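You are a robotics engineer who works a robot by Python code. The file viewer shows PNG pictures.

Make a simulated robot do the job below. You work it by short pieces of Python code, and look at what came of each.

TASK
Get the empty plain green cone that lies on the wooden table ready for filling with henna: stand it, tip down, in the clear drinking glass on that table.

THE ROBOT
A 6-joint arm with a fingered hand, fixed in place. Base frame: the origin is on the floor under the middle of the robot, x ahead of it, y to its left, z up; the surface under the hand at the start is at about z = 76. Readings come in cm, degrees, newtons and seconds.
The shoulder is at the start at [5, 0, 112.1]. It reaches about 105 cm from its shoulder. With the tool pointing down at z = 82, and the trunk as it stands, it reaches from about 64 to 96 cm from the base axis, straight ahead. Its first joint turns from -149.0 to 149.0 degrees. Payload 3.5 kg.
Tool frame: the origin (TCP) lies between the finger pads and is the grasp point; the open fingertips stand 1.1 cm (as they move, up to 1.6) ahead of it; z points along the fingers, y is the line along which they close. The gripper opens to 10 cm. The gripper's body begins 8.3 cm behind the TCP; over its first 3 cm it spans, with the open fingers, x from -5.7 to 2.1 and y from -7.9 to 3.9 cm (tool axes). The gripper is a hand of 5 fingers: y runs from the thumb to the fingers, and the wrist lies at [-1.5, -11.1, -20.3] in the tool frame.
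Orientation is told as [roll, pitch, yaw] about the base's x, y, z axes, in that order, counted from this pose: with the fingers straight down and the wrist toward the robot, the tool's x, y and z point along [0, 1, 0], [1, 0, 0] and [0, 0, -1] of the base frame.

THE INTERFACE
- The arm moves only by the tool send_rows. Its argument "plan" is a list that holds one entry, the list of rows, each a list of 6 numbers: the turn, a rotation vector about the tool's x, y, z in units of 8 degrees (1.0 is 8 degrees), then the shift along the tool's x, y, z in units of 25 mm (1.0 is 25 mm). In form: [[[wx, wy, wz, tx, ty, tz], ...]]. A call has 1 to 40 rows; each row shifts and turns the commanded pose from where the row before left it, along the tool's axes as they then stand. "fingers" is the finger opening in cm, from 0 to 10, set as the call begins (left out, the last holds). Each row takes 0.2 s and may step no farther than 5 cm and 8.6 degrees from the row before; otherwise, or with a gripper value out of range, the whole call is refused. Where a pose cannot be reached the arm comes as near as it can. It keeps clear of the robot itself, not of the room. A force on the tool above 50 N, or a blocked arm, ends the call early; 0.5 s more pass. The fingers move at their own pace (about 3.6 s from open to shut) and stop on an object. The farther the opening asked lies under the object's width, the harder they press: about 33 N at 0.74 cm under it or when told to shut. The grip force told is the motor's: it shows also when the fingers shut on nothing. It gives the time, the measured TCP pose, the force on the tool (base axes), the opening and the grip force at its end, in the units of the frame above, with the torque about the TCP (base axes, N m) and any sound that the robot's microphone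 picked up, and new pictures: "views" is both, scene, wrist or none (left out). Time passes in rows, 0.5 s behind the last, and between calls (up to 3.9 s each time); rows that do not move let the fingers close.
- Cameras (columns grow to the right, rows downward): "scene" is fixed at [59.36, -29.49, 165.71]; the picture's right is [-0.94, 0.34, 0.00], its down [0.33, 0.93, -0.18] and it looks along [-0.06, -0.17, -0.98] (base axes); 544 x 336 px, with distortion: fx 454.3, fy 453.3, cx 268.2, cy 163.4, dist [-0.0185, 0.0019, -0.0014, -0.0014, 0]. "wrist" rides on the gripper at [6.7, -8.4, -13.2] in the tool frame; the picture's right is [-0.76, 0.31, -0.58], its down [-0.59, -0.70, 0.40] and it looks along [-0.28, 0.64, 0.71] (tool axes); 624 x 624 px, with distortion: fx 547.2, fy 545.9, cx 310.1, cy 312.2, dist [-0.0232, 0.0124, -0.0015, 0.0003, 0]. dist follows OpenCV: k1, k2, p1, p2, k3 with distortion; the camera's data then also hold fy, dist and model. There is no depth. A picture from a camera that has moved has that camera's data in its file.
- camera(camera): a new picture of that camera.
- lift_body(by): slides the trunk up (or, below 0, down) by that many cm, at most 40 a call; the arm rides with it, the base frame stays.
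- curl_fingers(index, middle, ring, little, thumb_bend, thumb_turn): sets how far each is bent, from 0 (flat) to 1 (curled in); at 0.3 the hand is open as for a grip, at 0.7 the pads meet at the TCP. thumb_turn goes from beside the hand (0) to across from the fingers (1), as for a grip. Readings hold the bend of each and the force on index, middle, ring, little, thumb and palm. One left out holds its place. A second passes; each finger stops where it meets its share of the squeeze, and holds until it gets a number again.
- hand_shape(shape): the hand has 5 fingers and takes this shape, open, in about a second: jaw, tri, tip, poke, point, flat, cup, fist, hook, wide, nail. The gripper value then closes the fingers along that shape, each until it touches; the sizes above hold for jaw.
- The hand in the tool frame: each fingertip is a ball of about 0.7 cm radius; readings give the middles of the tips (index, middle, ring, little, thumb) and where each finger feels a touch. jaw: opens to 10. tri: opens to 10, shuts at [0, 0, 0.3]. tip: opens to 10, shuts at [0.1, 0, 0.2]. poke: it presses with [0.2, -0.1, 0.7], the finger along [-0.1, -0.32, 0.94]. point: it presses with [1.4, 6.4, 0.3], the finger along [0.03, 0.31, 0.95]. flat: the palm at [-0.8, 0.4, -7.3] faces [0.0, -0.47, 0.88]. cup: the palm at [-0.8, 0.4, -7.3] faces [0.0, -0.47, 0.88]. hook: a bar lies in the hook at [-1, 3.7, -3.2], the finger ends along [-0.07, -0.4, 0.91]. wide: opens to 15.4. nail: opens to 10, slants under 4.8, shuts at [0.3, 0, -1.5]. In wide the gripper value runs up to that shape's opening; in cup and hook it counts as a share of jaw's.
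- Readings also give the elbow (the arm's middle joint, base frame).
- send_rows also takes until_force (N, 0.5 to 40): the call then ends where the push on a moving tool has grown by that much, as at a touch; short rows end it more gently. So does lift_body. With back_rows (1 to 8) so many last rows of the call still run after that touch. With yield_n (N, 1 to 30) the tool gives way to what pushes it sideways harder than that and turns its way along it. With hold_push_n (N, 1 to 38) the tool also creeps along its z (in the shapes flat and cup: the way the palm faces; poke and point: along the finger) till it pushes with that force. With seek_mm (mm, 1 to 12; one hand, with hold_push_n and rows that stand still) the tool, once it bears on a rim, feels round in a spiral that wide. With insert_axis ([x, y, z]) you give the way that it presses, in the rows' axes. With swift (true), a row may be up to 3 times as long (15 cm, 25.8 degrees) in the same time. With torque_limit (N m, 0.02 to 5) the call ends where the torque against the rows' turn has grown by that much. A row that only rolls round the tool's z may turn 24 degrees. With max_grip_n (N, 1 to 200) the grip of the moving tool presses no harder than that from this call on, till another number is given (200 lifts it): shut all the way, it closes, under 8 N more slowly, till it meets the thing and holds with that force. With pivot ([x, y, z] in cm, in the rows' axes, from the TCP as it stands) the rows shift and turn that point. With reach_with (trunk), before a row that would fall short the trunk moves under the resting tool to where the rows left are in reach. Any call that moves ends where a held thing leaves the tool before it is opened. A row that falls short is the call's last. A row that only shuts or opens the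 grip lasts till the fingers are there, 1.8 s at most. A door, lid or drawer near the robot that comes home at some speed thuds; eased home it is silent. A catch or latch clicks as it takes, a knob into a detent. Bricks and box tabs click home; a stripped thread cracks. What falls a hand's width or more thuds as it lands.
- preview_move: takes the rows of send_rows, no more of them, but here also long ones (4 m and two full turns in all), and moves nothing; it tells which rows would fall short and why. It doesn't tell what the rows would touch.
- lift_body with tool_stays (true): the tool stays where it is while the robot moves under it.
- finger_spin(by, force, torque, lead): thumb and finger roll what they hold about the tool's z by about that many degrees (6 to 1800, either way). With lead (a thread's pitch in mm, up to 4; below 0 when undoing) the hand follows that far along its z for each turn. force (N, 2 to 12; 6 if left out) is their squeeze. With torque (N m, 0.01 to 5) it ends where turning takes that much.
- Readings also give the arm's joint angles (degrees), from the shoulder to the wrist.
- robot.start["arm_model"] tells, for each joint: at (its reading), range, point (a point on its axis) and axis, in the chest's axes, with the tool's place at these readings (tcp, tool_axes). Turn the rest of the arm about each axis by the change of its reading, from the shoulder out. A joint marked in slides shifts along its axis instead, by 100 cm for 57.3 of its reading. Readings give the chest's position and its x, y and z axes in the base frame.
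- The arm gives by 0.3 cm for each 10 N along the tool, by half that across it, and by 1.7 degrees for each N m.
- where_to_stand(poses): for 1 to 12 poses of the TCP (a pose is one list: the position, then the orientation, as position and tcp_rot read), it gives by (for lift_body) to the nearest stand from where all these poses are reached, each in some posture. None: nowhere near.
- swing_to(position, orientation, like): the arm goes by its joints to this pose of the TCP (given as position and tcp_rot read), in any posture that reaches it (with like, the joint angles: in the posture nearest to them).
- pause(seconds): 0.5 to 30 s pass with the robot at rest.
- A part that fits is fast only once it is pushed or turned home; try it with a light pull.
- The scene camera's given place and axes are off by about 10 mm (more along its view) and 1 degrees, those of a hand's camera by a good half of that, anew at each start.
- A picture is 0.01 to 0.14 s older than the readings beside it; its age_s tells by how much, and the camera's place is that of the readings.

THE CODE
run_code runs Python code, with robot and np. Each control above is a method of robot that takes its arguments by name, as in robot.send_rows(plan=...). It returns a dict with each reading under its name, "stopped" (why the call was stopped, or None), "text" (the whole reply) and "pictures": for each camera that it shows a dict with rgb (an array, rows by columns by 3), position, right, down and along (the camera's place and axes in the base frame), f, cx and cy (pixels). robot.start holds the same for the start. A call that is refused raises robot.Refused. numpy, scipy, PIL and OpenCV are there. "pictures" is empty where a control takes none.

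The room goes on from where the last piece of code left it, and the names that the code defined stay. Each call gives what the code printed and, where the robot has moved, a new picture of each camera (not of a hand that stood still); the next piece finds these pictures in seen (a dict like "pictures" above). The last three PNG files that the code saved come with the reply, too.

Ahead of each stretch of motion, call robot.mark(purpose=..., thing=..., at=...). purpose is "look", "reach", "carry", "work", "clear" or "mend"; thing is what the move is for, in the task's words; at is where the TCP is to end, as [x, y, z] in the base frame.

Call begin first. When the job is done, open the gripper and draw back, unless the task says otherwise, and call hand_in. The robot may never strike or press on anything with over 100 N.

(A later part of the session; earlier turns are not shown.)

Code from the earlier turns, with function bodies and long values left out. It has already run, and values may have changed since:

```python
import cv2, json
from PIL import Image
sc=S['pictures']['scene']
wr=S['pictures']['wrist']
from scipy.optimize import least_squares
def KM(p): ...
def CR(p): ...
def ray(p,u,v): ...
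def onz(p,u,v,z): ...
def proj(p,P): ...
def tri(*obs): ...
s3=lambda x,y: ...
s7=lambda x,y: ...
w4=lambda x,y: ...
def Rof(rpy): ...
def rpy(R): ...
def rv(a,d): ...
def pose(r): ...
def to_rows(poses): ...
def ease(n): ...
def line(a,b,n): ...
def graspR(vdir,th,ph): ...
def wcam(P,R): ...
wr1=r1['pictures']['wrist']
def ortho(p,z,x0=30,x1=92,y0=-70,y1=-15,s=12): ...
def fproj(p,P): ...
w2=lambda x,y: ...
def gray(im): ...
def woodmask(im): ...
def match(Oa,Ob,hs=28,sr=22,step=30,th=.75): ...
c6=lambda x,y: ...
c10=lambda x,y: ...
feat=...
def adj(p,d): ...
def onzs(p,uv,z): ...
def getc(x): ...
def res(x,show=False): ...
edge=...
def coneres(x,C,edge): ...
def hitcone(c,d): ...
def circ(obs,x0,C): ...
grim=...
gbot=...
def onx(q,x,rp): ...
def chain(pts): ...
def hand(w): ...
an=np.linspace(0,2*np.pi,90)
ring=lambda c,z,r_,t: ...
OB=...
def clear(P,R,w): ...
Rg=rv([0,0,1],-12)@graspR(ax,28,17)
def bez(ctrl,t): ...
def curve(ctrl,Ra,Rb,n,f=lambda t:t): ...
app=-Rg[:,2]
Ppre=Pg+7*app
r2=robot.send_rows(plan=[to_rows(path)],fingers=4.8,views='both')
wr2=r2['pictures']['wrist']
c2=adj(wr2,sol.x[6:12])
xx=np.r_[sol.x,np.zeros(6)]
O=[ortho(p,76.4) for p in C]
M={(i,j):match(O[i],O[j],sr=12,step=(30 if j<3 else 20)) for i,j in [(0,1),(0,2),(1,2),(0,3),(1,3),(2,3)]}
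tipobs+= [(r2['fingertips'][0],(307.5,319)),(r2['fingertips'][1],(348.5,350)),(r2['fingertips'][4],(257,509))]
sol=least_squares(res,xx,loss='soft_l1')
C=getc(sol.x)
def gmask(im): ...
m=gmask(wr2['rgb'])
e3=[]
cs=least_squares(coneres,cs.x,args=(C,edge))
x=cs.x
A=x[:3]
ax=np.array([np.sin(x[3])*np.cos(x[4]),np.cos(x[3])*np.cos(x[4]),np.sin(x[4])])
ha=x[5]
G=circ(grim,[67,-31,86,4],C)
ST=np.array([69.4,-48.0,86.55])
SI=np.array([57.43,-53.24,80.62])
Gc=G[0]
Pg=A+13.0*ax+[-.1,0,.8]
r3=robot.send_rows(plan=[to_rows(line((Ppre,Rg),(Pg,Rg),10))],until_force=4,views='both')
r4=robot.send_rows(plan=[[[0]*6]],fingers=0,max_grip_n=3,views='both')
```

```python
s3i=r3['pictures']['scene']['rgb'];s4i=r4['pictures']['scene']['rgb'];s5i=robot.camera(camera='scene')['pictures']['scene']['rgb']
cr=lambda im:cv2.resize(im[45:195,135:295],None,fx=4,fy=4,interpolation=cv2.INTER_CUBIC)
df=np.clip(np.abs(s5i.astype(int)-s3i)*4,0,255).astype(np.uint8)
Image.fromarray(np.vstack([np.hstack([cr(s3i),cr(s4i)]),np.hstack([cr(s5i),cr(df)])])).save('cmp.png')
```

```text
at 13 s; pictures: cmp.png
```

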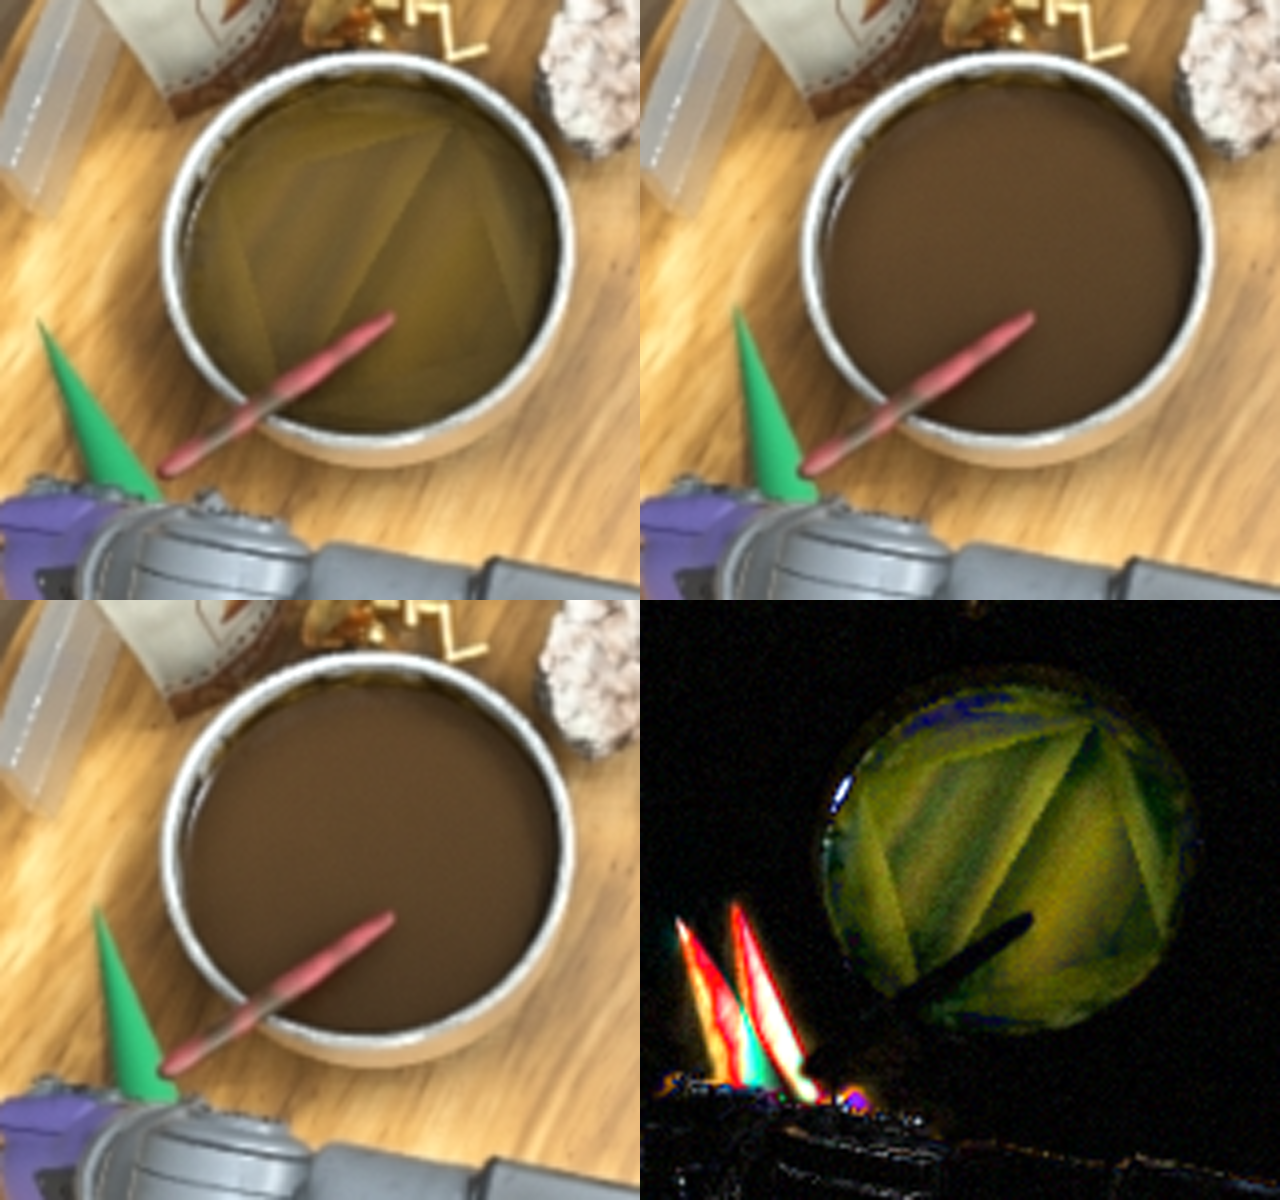

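```python
wr4=r4['pictures']['wrist'];c4=adj(wr4,sol.x[6:12]);c3=adj(r3['pictures']['wrist'],sol.x[6:12])
m=gmask(wr4['rgb']);e4=[]
for xq in (215,230,245): e4.append((xq,np.where(m[400:470,xq])[0].max()+400.5))
for yq in (400,420,440,450): e4.append((np.where(m[yq,300:360])[0].max()+300.5,yq))
print(e4)
tip4=(135+(96+.5)/4-.5,45+(302+.5)/4-.5)
CORN=np.array([71.17,-43.86,76.29]);Lc=np.linalg.norm(CORN-A);print(Lc,fproj(c3,CORN))
def f4(x):
    A_=x[:3];a_=np.array([np.sin(x[3])*np.cos(x[4]),np.cos(x[3])*np.cos(x[4]),np.sin(x[4])]);o=[]
    for q in e4:
        c,d=ray(c4,*q);n=np.cross(A_-c,d);n/=np.linalg.norm(n);o.append((abs(n@a_)-np.sin(ha))*300)
    o+=list(fproj(C[0],A_)[0]-tip4)
    c,d=ray(c4,163,306);K=c+d*x[5]-A_
    o+=[(np.linalg.norm(K)-Lc)/.15,(np.arccos(K@a_/np.linalg.norm(K))-ha)*300]
    return o
s4=least_squares(f4,[71.7,-61,76.4,0.05,.12,16]);x=s4.x;print(x[:3],np.degrees(x[3:5]),np.array(s4.fun))
A4=x[:3];ax4=np.array([np.sin(x[3])*np.cos(x[4]),np.cos(x[3])*np.cos(x[4]),np.sin(x[4])])
P4,R4=pose(r4);At=R4.T@(A4-P4);axt=R4.T@ax4;print('in tool',At,axt)
for i in (0,1,4):
    w=np.array(r4['fingertips'][i])-At;s_=w@axt;print(i,s_,np.linalg.norm(w-s_*axt)-s_*np.tan(ha))
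print(onz(C[0],*tip4,76.38))
Image.fromarray(wr4['rgb'][260:540,130:410]).resize((1120,1120),Image.BICUBIC).save('c1.png')
```

```text
[(215, np.float64(423.5)), (230, np.float64(436.5)), (245, np.float64(448.5)), (np.float64(335.5), 400), (np.float64(340.5), 420), (np.float64(346.5), 440), (np.float64(349.5), 450)]
16.9537889015052 [[158.81 334.93]]
[ 71.53 -60.    76.67] [1.35 7.41] [ 0.01  0.14 -0.19  0.05 -0.36  0.01  0.24 -0.21 -0.14 -0.17 -0.04]
in tool [-9.94  0.41  7.49] [ 0.82 -0.05 -0.57]
0 12.76199243003343 1.0193667550821128
1 11.369186918945859 0.8883853944855065
4 12.430240761321985 0.5467664654244744
[ 71.54 -60.06  76.38]
at 13 s; pictures: c1.png
```

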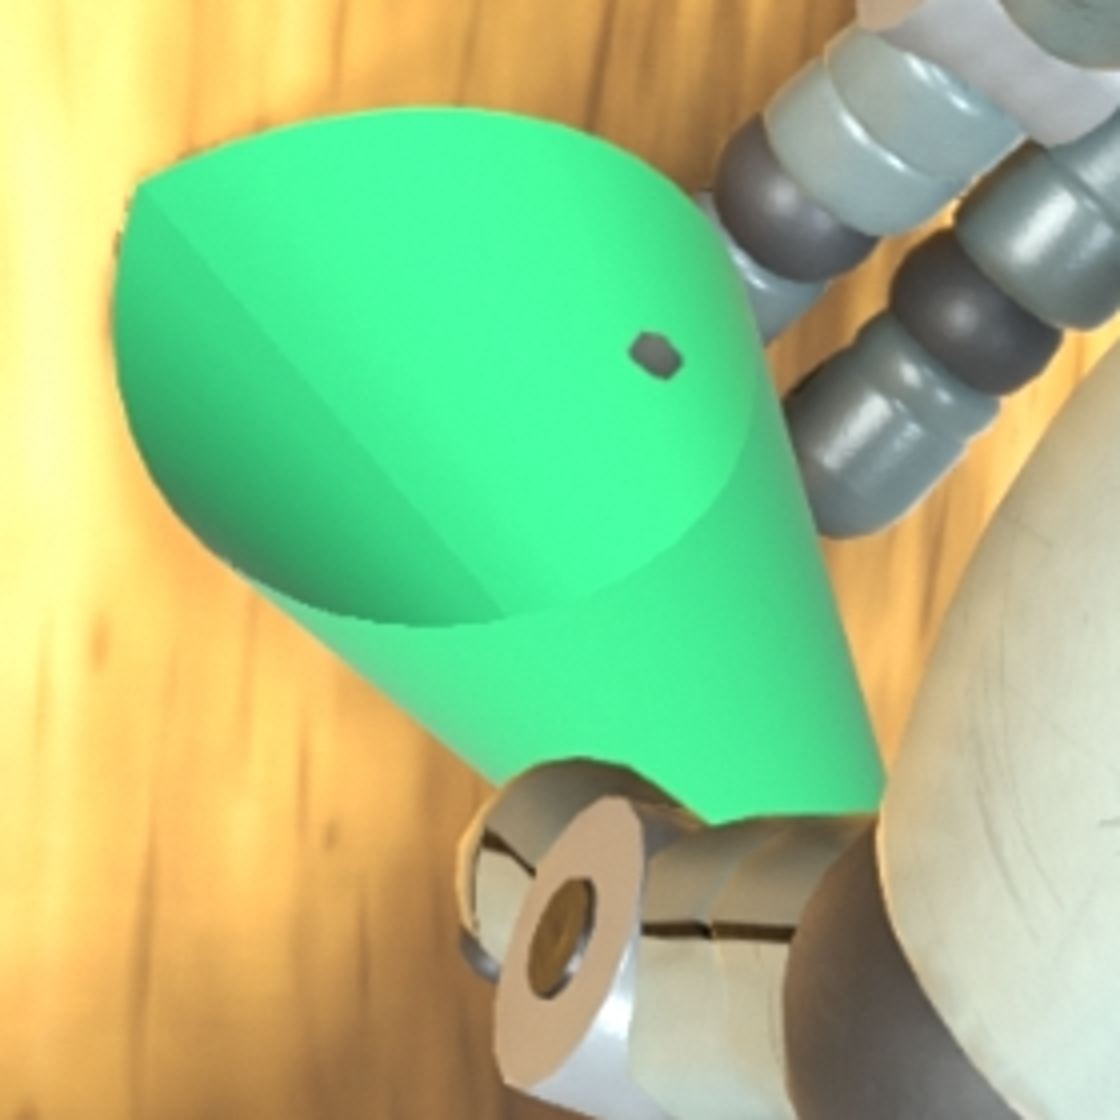

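```python
GB=np.array([67.33,-31.94,77.25])
ln=np.radians(17);axf=np.array([0,np.sin(ln),np.cos(ln)])
a0=Rg@axt;k=np.cross(a0,axf);Rf=rv(k,np.degrees(np.arccos(a0@axf)))@Rg
tipF=GB+[0,-.4,.1];Pf=tipF-Rf@At;Pup=Pf+[0,0,10.5]
print(Pf,Pup,rpy(Rf),clear(Pf,Rf,3),clear(Pf,Rf,6))
def cclear(P,R):
    ss=np.linspace(0,16,33);X=P+(At+ss[:,None]*axt)@R.T;rr=ss*np.tan(ha)
    o={n:round(float((np.linalg.norm(X[:,None]-b[None,:,:3],axis=2)-rr[:,None]-b[None,:,3]).min()),1) for n,b in OB.items()}
    return X[0],o
sm=lambda t:(lambda u:u*u*(3-2*u)*.6+.4*u)(np.clip(t,0,1))
carry=curve([Pg,Pg+13*app,Pup+[2,-3,5],Pup],Rg,Rf,20,lambda t:sm((t-.15)/.8))
for p,Q in carry: print(p,*cclear(p,Q),{k:v[0] for k,v in clear(p,Q,3).items()})
rows=np.array(to_rows(carry));print(np.linalg.norm(rows[:,:3],axis=1).max()*8,np.linalg.norm(rows[:,3:],axis=1).max()*2.5)
print(robot.preview_move(plan=[to_rows(carry+[(Pf,Rf)])])['text'])
for p,Q in carry[::3]+[(Pf,Rf)]:
    w=p+Q@[-1.5,-11.1,-20.3]-[5,0,112.1];print(np.linalg.norm(w).round(1),np.degrees(np.arccos(w@(Q@[0,.6,.8])/np.linalg.norm(w))).round())
```

```text
[ 67.7  -29.03  89.35] [ 67.7  -29.03  99.85] [38.5   7.51 14.25] {'stick': (10.4, 'palm'), 'bowl': (13.7, 'palm'), 'glass': (2.0, 'middle'), 'table': (11.25, 'middle')} {'stick': (10.4, 'palm'), 'bowl': (13.7, 'palm'), 'glass': (2.1, 'middle'), 'table': (11.06, 'middle')}
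[ 72.32 -47.73  78.69] [ 71.68 -60.    76.71] {'stick': 6.4, 'bowl': 4.1, 'glass': 7.4} {'stick': 1.7, 'bowl': 4.1, 'glass': 1.8, 'table': 0.44}
[ 72.55 -47.33  79.43] [ 71.9  -59.6   77.44] {'stick': 5.9, 'bowl': 4.3, 'glass': 7.0} {'stick': 1.8, 'bowl': 4.6, 'glass': 2.6, 'table': 1.18}
[ 72.82 -46.75  80.47] [ 72.17 -59.02  78.49] {'stick': 5.2, 'bowl': 4.5, 'glass': 6.4} {'stick': 2.0, 'bowl': 5.1, 'glass': 3.8, 'table': 2.23}
[ 73.08 -46.    81.8 ] [ 72.43 -58.27  79.82] {'stick': 4.3, 'bowl': 4.9, 'glass': 5.9} {'stick': 2.1, 'bowl': 5.8, 'glass': 5.2, 'table': 3.56}
[ 73.28 -45.08  83.39] [ 72.64 -57.35  81.41] {'stick': 3.4, 'bowl': 5.2, 'glass': 5.2} {'stick': 2.4, 'bowl': 6.7, 'glass': 6.4, 'table': 5.15}
[ 73.4  -44.01  85.2 ] [ 72.76 -56.23  82.89] {'stick': 2.6, 'bowl': 5.4, 'glass': 4.3} {'stick': 3.1, 'bowl': 7.8, 'glass': 6.8, 'table': 6.97}
[ 73.4  -42.81  87.17] [ 72.77 -54.88  84.2 ] {'stick': 2.2, 'bowl': 5.6, 'glass': 3.8} {'stick': 4.3, 'bowl': 9.2, 'glass': 6.8, 'table': 8.97}
[ 73.27 -41.5   89.23] [ 72.64 -53.32  85.36] {'stick': 2.2, 'bowl': 5.9, 'glass': 4.2} {'stick': 6.0, 'bowl': 10.9, 'glass': 6.8, 'table': 11.08}
[ 73.   -40.12  91.32] [ 72.39 -51.52  86.36] {'stick': 2.3, 'bowl': 6.4, 'glass': 5.6} {'stick': 8.1, 'bowl': 12.7, 'glass': 7.2, 'table': 13.24}
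[ 72.6  -38.69  93.36] [ 72.02 -49.49  87.18] {'stick': 2.3, 'bowl': 7.1, 'glass': 7.1} {'stick': 10.4, 'bowl': 14.6, 'glass': 8.0, 'table': 15.36}
[ 72.11 -37.27  95.26] [ 71.55 -47.25  87.84] {'stick': 2.1, 'bowl': 8.0, 'glass': 8.0} {'stick': 12.4, 'bowl': 16.5, 'glass': 9.0, 'table': 17.35}
[ 71.54 -35.88  96.95] [ 71.01 -44.89  88.37] {'stick': 3.4, 'bowl': 9.0, 'glass': 8.0} {'stick': 14.1, 'bowl': 18.2, 'glass': 10.3, 'table': 18.97}
[ 70.93 -34.57  98.37] [ 70.44 -42.49  88.78] {'stick': 5.5, 'bowl': 10.2, 'glass': 7.2} {'stick': 15.2, 'bowl': 19.8, 'glass': 11.3, 'table': 20.33}
[ 70.31 -33.37  99.47] [ 69.85 -40.19  89.06] {'stick': 7.7, 'bowl': 11.6, 'glass': 5.9} {'stick': 16.1, 'bowl': 20.8, 'glass': 12.2, 'table': 21.4}
[ 69.72 -32.3  100.24] [ 69.29 -38.08  89.22] {'stick': 9.8, 'bowl': 12.9, 'glass': 4.5} {'stick': 16.8, 'bowl': 21.3, 'glass': 12.9, 'table': 22.15}
[ 69.19 -31.39 100.68] [ 68.78 -36.27  89.24] {'stick': 11.6, 'bowl': 14.0, 'glass': 3.8} {'stick': 17.3, 'bowl': 21.6, 'glass': 13.3, 'table': 22.59}
[ 68.73 -30.63 100.83] [ 68.34 -34.8   89.1 ] {'stick': 13.0, 'bowl': 15.0, 'glass': 3.6} {'stick': 17.6, 'bowl': 21.6, 'glass': 13.4, 'table': 22.73}
[ 68.35 -30.02 100.73] [ 67.97 -33.68  88.84] {'stick': 14.1, 'bowl': 15.6, 'glass': 3.8} {'stick': 17.7, 'bowl': 21.6, 'glass': 13.3, 'table': 22.64}
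[ 68.05 -29.57 100.48] [ 67.68 -32.9   88.49] {'stick': 14.8, 'bowl': 16.1, 'glass': 4.0} {'stick': 17.7, 'bowl': 21.5, 'glass': 13.1, 'table': 22.38}
[ 67.84 -29.24 100.15] [ 67.47 -32.55  88.15] {'stick': 15.2, 'bowl': 16.2, 'glass': 4.1} {'stick': 17.7, 'bowl': 21.3, 'glass': 12.8, 'table': 22.06}
[ 67.7  -29.03  99.85] [ 67.33 -32.34  87.85] {'stick': 15.3, 'bowl': 16.3, 'glass': 4.1} {'stick': 17.6, 'bowl': 21.2, 'glass': 12.5, 'table': 21.75}
7.004399250155063 2.521896444560174
every row is in reach
fingertips at the last pose, as now bent (base frame): [[69.6, -27.4, 89.2], [69.5, -28.9, 88.2], [67.3, -33.8, 91.7], [67.7, -35.0, 91.7], [65.3, -29.3, 89.4]]
74.8 50.0
74.1 53.0
73.1 60.0
73.4 73.0
74.3 87.0
74.2 95.0
73.4 97.0
72.9 91.0
at 13 s; pictures: scene, wrist
```

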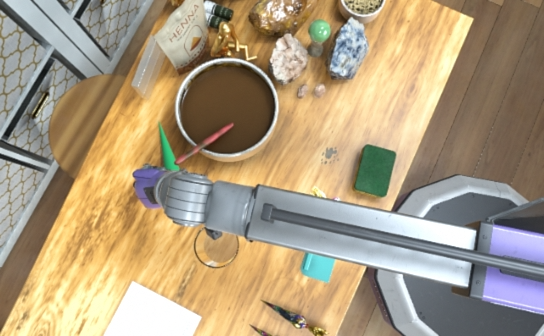

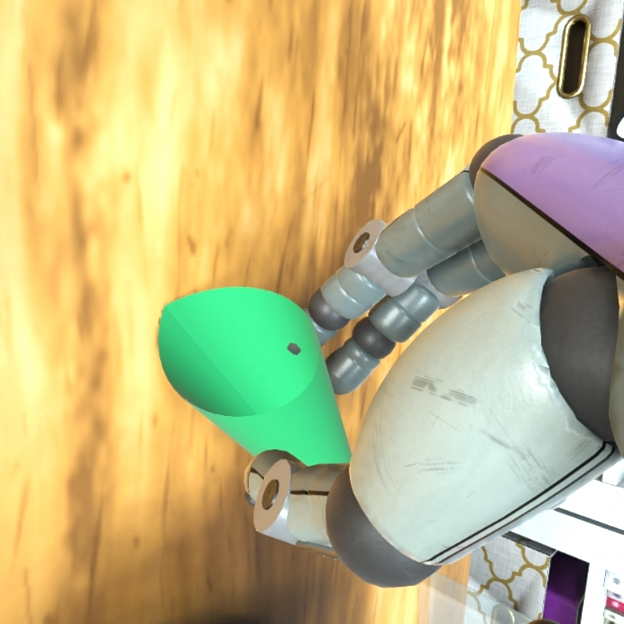

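```python
Pup=Pf+[0,0,11]
carry=curve([Pg,Pg+14*app+[1,0,0],Pup+[2.5,-3,5],Pup],Rg,Rf,20,lambda t:sm((t-.15)/.8))
print(min(cclear(p,Q)[1]['stick'] for p,Q in carry))
robot.mark(purpose='carry',thing='empty plain green cone',at=Pup.tolist())
r5=robot.send_rows(plan=[to_rows(carry)],views='both'); print(r5['text']);print(Pup,rpy(Rf))
Image.fromarray(r5['pictures']['scene']['rgb'][150:320,120:290]).resize((1190,1190),Image.BICUBIC).save('scene_c.png')
```

```text
2.8
t: 17.5
position: [67.71, -28.9, 100.32]
tcp_rot: [38.5, 7.6, 14.4]
contact_force: [0.2, -0.1, -0.5]
moment: [-0.01, 0.01, 0.02]
gripper_width: 2.94
grasp_force: 2.7
shape: tri
bend: [0.57, 0.6, 0.98, 1.0, 0.59, 1.0]
finger forces: [2.3, 0.7, 0.0, 0.0, 3.0, 0.0]
fingertips: [[0.86, 2.27, 0.45], [-0.86, 2.01, 0.45], [-2.25, -1.84, -4.82], [-3.11, -1.66, -5.62], [0.02, -2.32, 0.26]]
touch: [[0.86, 1.82, 0.39], [-0.66, 1.56, 0.56], -, -, [0.04, -1.71, 0.3]]
joint angles: [37.9, 93.6, 0.0, 14.1, 45.8, -97.0, -32.1]
elbow: [54.51, -38.47, 115.89]
joints allow a turn about the tool's z of: [110.0, -20.0]
trunk travel left (down, up): [-61.6, 9.4]
chest position: [0.04, -0.04, 112.12]
chest axes: [[1.0, 0.0, -0.0008], [0.0, 1.0, 0.0003], [0.0008, -0.0003, 1.0]]
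[ 67.7  -29.03 100.35] [38.5   7.51 14.25]
at 18 s; pictures: scene, wrist, scene_c.png
```

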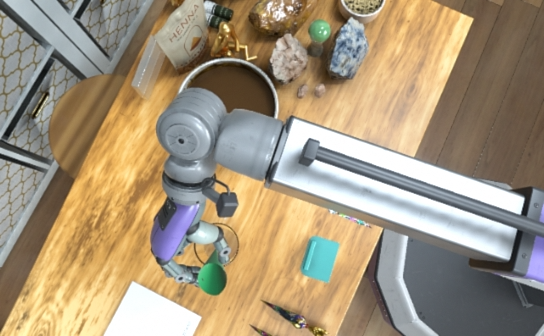

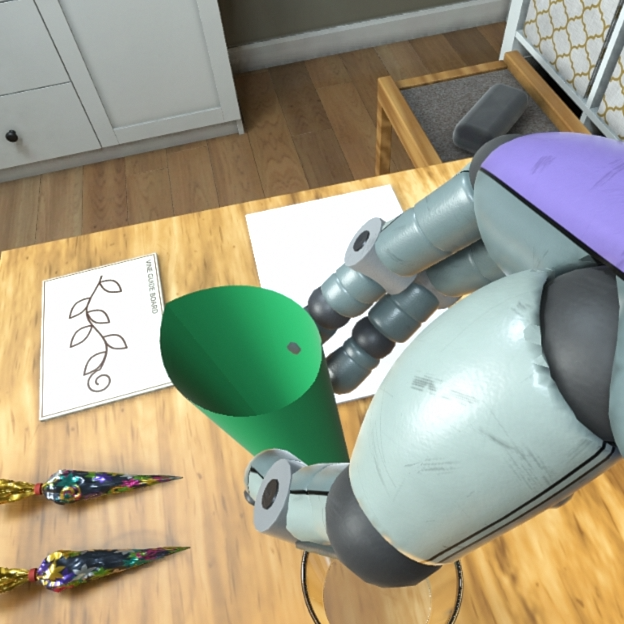

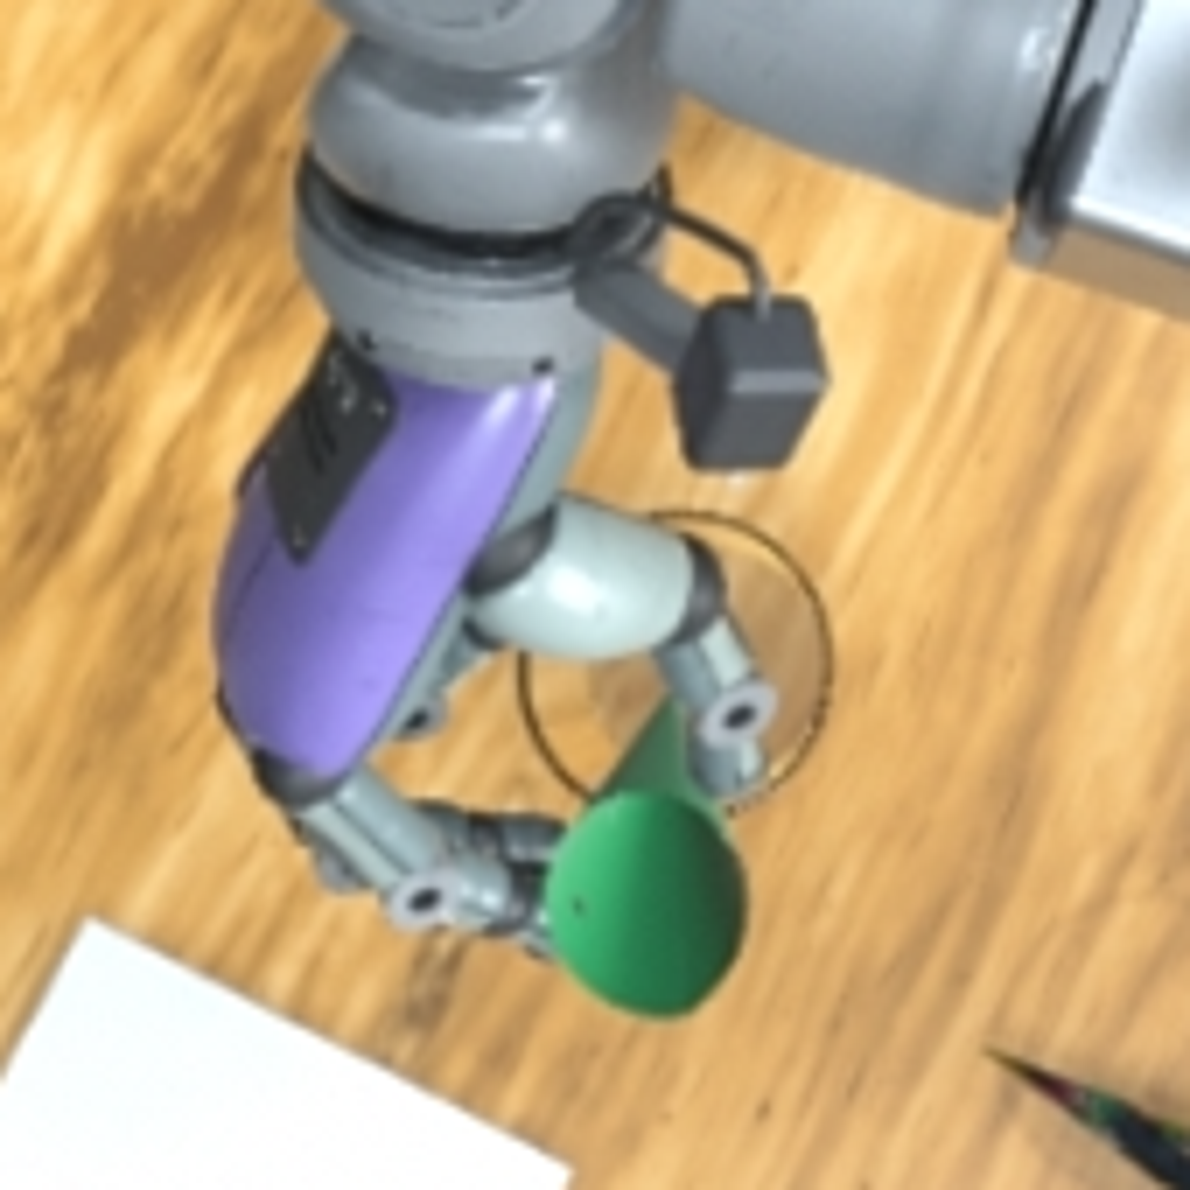

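```python
P5,R5=pose(r5);T5=P5+R5@At
print(T5,(fproj(C[0],T5)[0]-[120,150]+.5)*7)
c5=adj(r5['pictures']['wrist'],sol.x[6:12])
def draw(c,img,box,k,P,R):
    x0,y0,x1,y1=box;im=cv2.resize(img[y0:y1,x0:x1],None,fx=k,fy=k,interpolation=cv2.INTER_CUBIC)
    a_=R@axt;e1=np.cross(a_,[1,0,0]);e1/=np.linalg.norm(e1);e2=np.cross(a_,e1);T=P+R@At
    L=[ring(Gc,Gc[2],Gc[3],0)[:,:3]]+[T+s*a_+s*np.tan(ha)*(np.outer(np.cos(an[::3]),e1)+np.outer(np.sin(an[::3]),e2)) for s in (0,3,6,15)]
    for q in fproj(c,np.vstack(L)): cv2.circle(im,tuple(int(v) for v in (q-[x0,y0]+.5)*k),2,(255,0,0),-1)
    return im
Image.fromarray(draw(C[0],r5['pictures']['scene']['rgb'],(170,210,260,300),10,P5,R5)).save('a.png')
Image.fromarray(draw(c5,c5['rgb'],(140,264,500,624),3,P5,R5)).save('b.png')
```

```text
[ 67.33 -32.21  88.33] [656.13 654.9 ]
at 18 s; pictures: a.png, b.png
```

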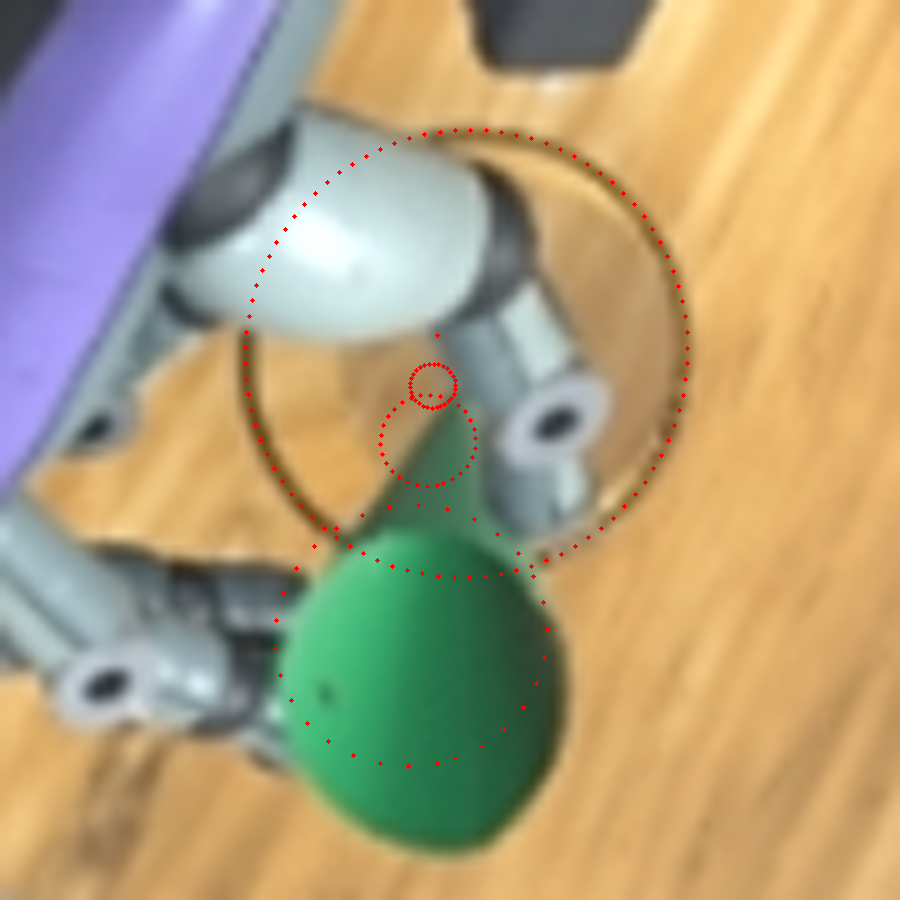

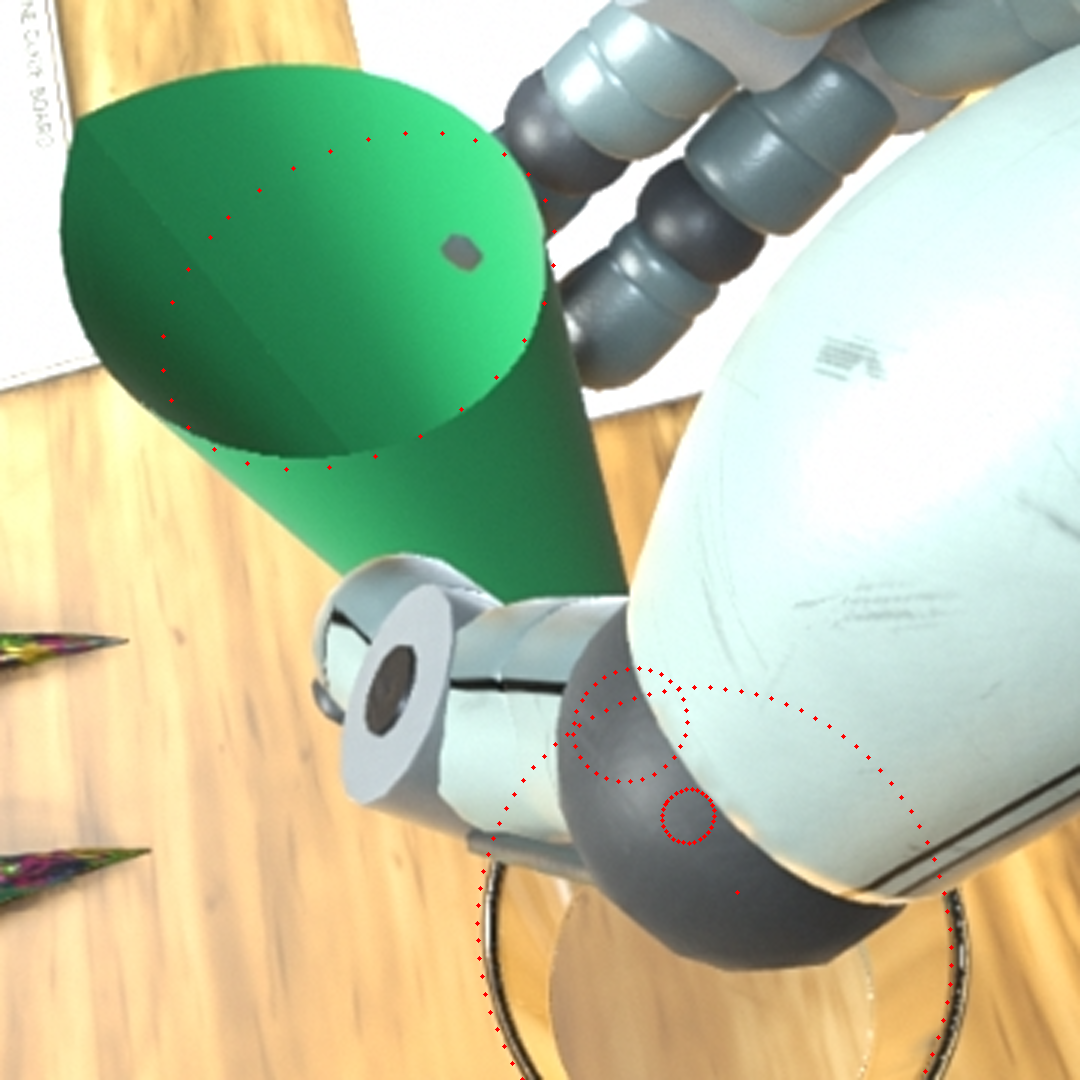

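```python
Pd=Pf+[.35,-.85,-.35]
robot.mark(purpose='carry',thing='empty plain green cone',at=Pd.tolist())
ts=np.array([0,.05,.14,.26,.39,.52,.64,.74,.82,.875,.91,.935,.955,.97,.985,1])
down=[(np.r_[Pup[:2]+(Pd-Pup)[:2]*min(1,t/.6),Pup[2]+(Pd-Pup)[2]*t],Rf) for t in ts]
r6=robot.send_rows(plan=[to_rows(down)],until_force=1.5,views='both'); print(r6['stopped'],r6['text'],Pd)
P6,R6=pose(r6);print(P6+R6@At)
Image.fromarray(r6['pictures']['scene']['rgb'][150:320,120:290]).resize((1190,1190),Image.BICUBIC).save('scene_c.png')
```

```text
stopped in row 12: the force on the tool changed by as much as was asked; the commanded pose now lies on the row's line, as far along as the tool got t: 22.6
position: [67.88, -29.82, 90.07]
tcp_rot: [38.7, 7.8, 14.4]
contact_force: [0.1, -0.8, 0.6]
moment: [-0.04, -0.02, 0.01]
gripper_width: 2.94
grasp_force: 3.5
shape: tri
bend: [0.57, 0.6, 0.98, 1.0, 0.59, 1.0]
finger forces: [2.1, 0.5, 0.0, 0.0, 2.4, 0.0]
fingertips: [[0.86, 2.27, 0.45], [-0.86, 2.01, 0.45], [-2.25, -1.84, -4.82], [-3.11, -1.66, -5.62], [0.03, -2.27, 0.29]]
touch: [[0.89, 1.75, 0.29], [-0.71, 1.43, 0.61], -, -, [0.2, -1.66, 0.3]]
joint angles: [38.3, 85.5, 0.0, 14.6, 45.3, -91.6, -38.2]
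elbow: [54.94, -39.33, 107.03]
joints allow a turn about the tool's z of: [120.0, -20.0]
trunk travel left (down, up): [-61.6, 9.4]
chest position: [0.04, -0.04, 112.12]
chest axes: [[1.0, 0.0, -0.0008], [0.0, 1.0, 0.0004], [0.0008, -0.0004, 1.0]]
stopped in row 12: the force on the tool changed by as much as was asked; the commanded pose now lies on the row's line, as far along as the tool got [ 68.05 -29.88  89.  ]
[ 67.45 -33.1   78.07]
at 23 s; pictures: scene, wrist, scene_c.png
```

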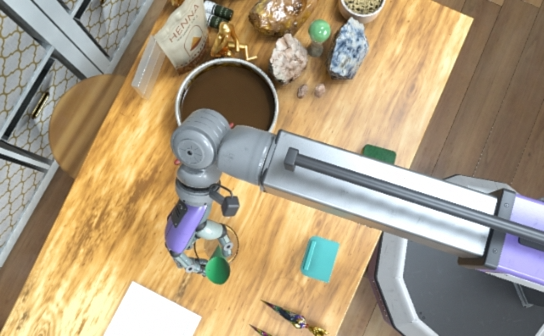

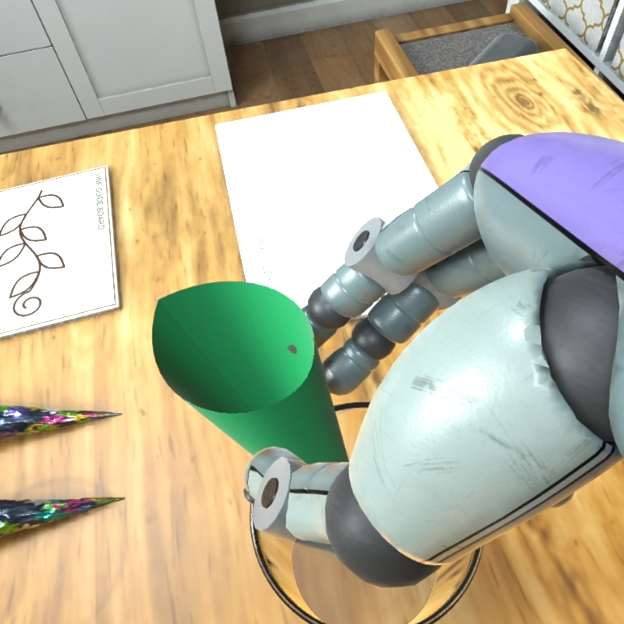

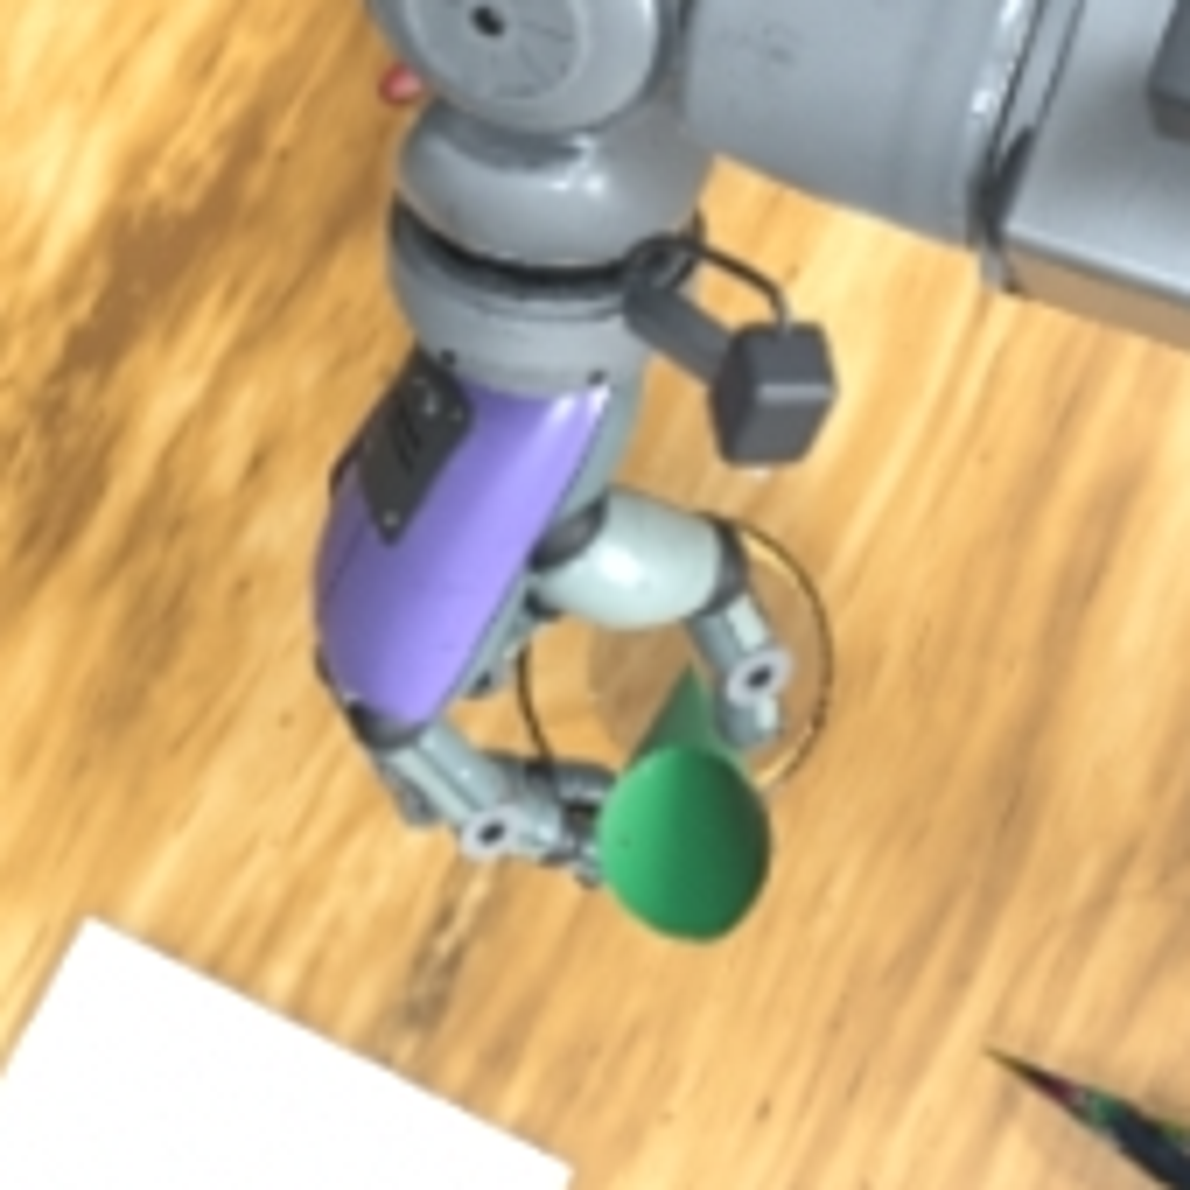

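```python
robot.mark(purpose='clear',thing='empty plain green cone',at=P6.tolist())
r7=robot.send_rows(plan=[[[0]*6]],fingers=7,views='both'); print(r7['text'])
Image.fromarray(r7['pictures']['scene']['rgb'][150:320,120:290]).resize((1190,1190),Image.BICUBIC).save('scene_c.png')
```

```text
t: 24.5
position: [67.89, -29.82, 90.07]
tcp_rot: [38.7, 7.8, 14.5]
contact_force: [0.1, 0.2, -0.7]
mean force: [0.08, 0.02, -0.24]
moment: [-0.03, 0.0, 0.05]
gripper_width: 6.73
grasp_force: 0.0
shape: tri
bend: [0.43, 0.42, 0.94, 0.96, 0.42, 0.99]
finger forces: [0.0, 0.0, 0.0, 0.0, 0.0, 0.1]
fingertips: [[0.88, 4.22, 0.38], [-0.96, 4.24, 0.35], [-2.3, -1.72, -4.18], [-3.33, -1.58, -4.9], [0.05, -4.32, 0.3]]
joint angles: [38.3, 85.5, 0.0, 14.6, 45.3, -91.6, -38.2]
elbow: [54.94, -39.33, 107.03]
joints allow a turn about the tool's z of: [120.0, -20.0]
trunk travel left (down, up): [-61.6, 9.4]
chest position: [0.04, -0.04, 112.12]
chest axes: [[1.0, 0.0, -0.0008], [0.0, 1.0, 0.0004], [0.0008, -0.0004, 1.0]]
at 24 s; pictures: scene, wrist, scene_c.png
```

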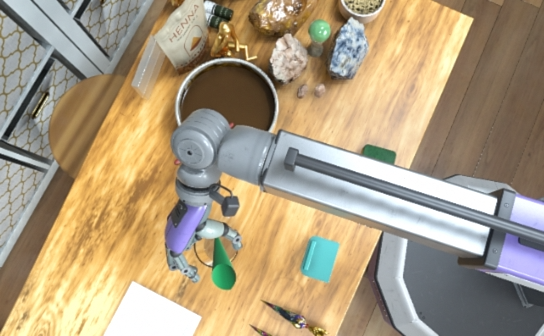

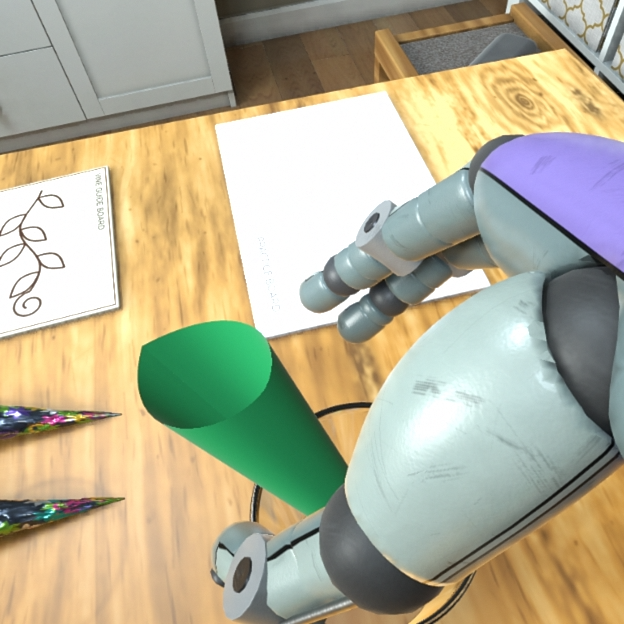

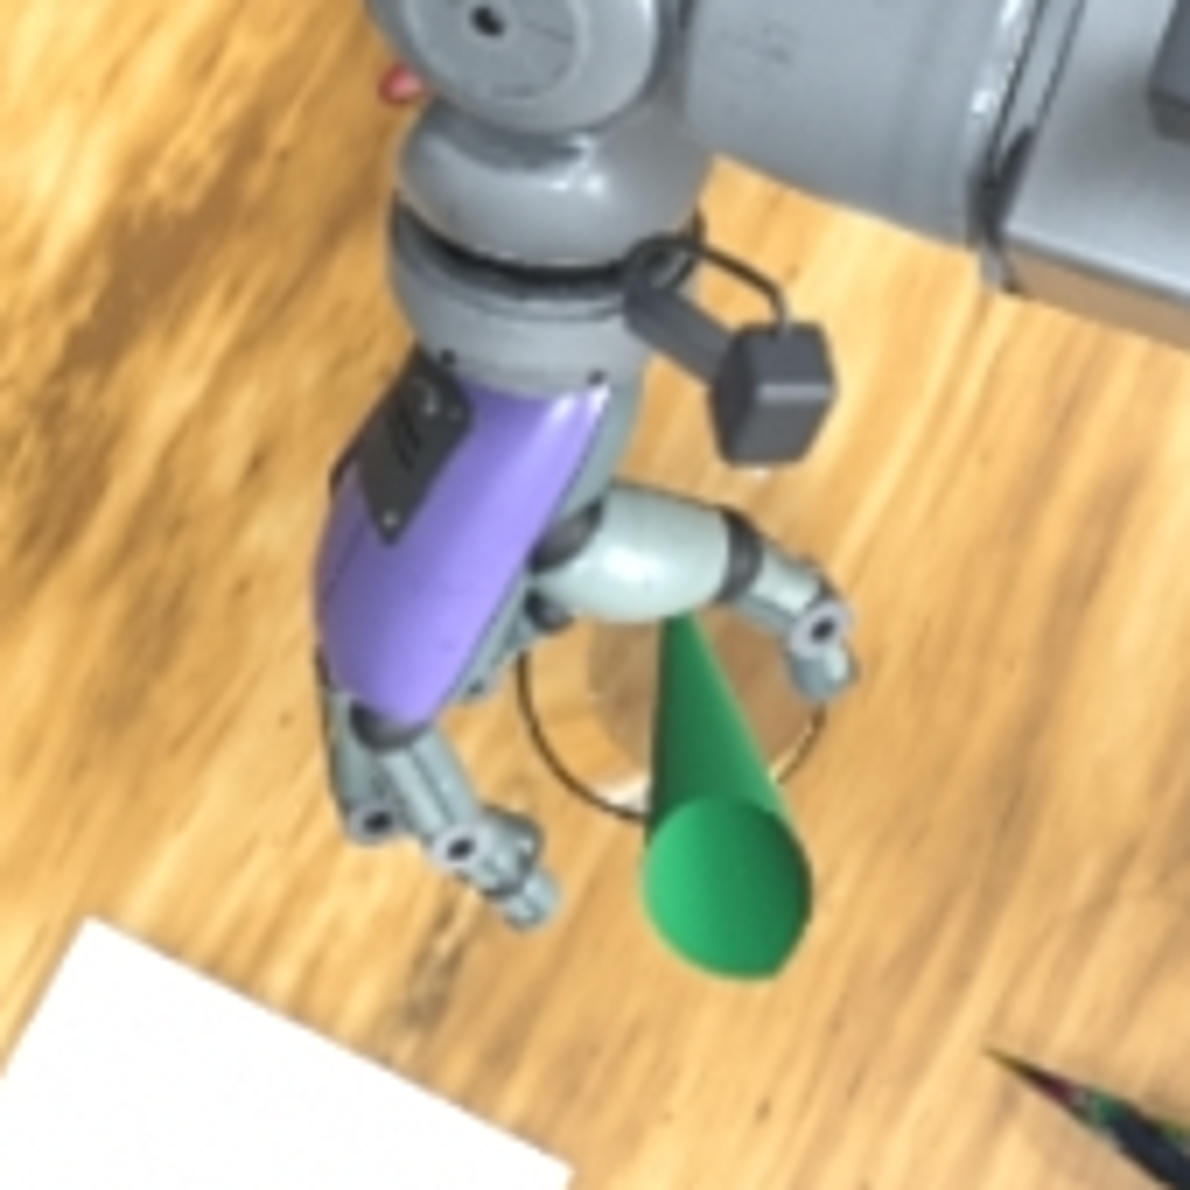

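```python
c7=adj(r7['pictures']['wrist'],sol.x[6:12]);m=gmask(c7['rgb']) | ((c7['rgb'][...,1].astype(int)-c7['rgb'][...,0])>20)
e7=[(xq,np.where(m[420:520,xq])[0].max()+420.5) for xq in (195,220,245,280)]+[(np.where(m[yq,250:345])[0].max()+250.5,yq) for yq in (370,395,430,450)]
s7b=lambda x,y:((x+.5)/7-.5+120,(y+.5)/7-.5+150)
es=[s7b(*q) for q in [(662,630),(653,720),(646,820),(697,622),(742,715),(790,815)]]
def f7(x):
    A_=x[:3];a_=np.array([x[3],x[4],1]);a_/=np.linalg.norm(a_);o=[]
    for cam,E,w in ((c7,e7,300),(C[0],es,100)):
        for q in E:
            c,d=ray(cam,*q);n=np.cross(A_-c,d);n/=np.linalg.norm(n);o.append((abs(n@a_)-np.sin(ha))*w)
    c,d=ray(c7,141,346);K=c+d*x[5]-A_
    o+=[(np.linalg.norm(K)-Lc)/.15,(np.arccos(K@a_/np.linalg.norm(K))-ha)*300]
    return o
s_=least_squares(f7,[67.5,-34.5,77.5,0,.55,17]);x=s_.x;print(x,np.degrees(np.arctan(np.hypot(*x[3:5]))),np.array(s_.fun))
n=robot.camera(camera='wrist')['pictures']['wrist']['rgb'];print((gmask(n)^gmask(c7['rgb']))[300:520,130:345].sum())
```

```text
[ 67.43 -35.02  77.47  -0.03   0.59  17.32] 30.53707120367222 [ 0.21  0.11 -0.   -0.5  -0.77 -0.49  0.49  1.14 -0.85 -0.34 -0.69 -0.05 -0.08 -0.14 -0.32 -0.04]
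79
at 24 s; pictures: none, as the robot has not moved
```

```python
P7,R7=pose(r7);Pe=P7+np.array([0,-10,13.])
back=line((P7,R7),(Pe,R7),8)
print(robot.preview_move(plan=[to_rows(back)])['text'],clear(Pe,R7,10))
robot.mark(purpose='clear',thing='empty plain green cone',at=Pe.tolist())
r8=robot.send_rows(plan=[to_rows(back)],fingers=10,views='both'); print(r8['text'])
f=r8['pictures']['scene']['rgb']
Image.fromarray(f[150:320,120:290]).resize((1020,1020),Image.BICUBIC).save('scene_c.png')
Image.fromarray(np.vstack([f,np.clip(np.abs(f.astype(int)-sc['rgb'])*3,0,255).astype(np.uint8)])).resize((1088,1344),Image.BICUBIC).save('cmp.png')
```

```text
every row is in reach
fingertips at the last pose, as now bent (base frame): [[71.7, -37.8, 102.7], [71.9, -39.2, 101.5], [67.5, -44.3, 104.9], [67.9, -45.5, 104.9], [63.7, -40.6, 103.2]] {'stick': (15.2, 'little'), 'bowl': (19.4, 'little'), 'glass': (16.1, 'middle'), 'table': (24.49, 'middle')}
t: 26.6
position: [67.95, -39.62, 103.01]
tcp_rot: [38.7, 7.5, 14.4]
contact_force: [0.0, -0.5, 0.0]
moment: [0.0, -0.01, 0.01]
gripper_width: 9.97
grasp_force: 0.0
shape: tri
bend: [0.3, 0.3, 0.94, 0.96, 0.26, 0.98]
finger forces: [0.0, 0.0, 0.0, 0.0, 0.1, 0.1]
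fingertips: [[0.92, 5.49, -0.07], [-0.78, 5.69, 0.34], [-2.3, -1.72, -4.18], [-3.33, -1.58, -4.9], [0.05, -5.82, 0.31]]
joint angles: [43.9, 95.2, 0.0, 18.4, 45.7, -102.5, -35.2]
elbow: [55.44, -48.14, 118.52]
joints allow a turn about the tool's z of: [100.0, -10.0]
trunk travel left (down, up): [-61.6, 9.4]
chest position: [0.04, -0.07, 112.12]
chest axes: [[1.0, 0.0, -0.0008], [0.0, 1.0, 0.0006], [0.0008, -0.0006, 1.0]]
at 27 s; pictures: scene, wrist, scene_c.png, cmp.png
```

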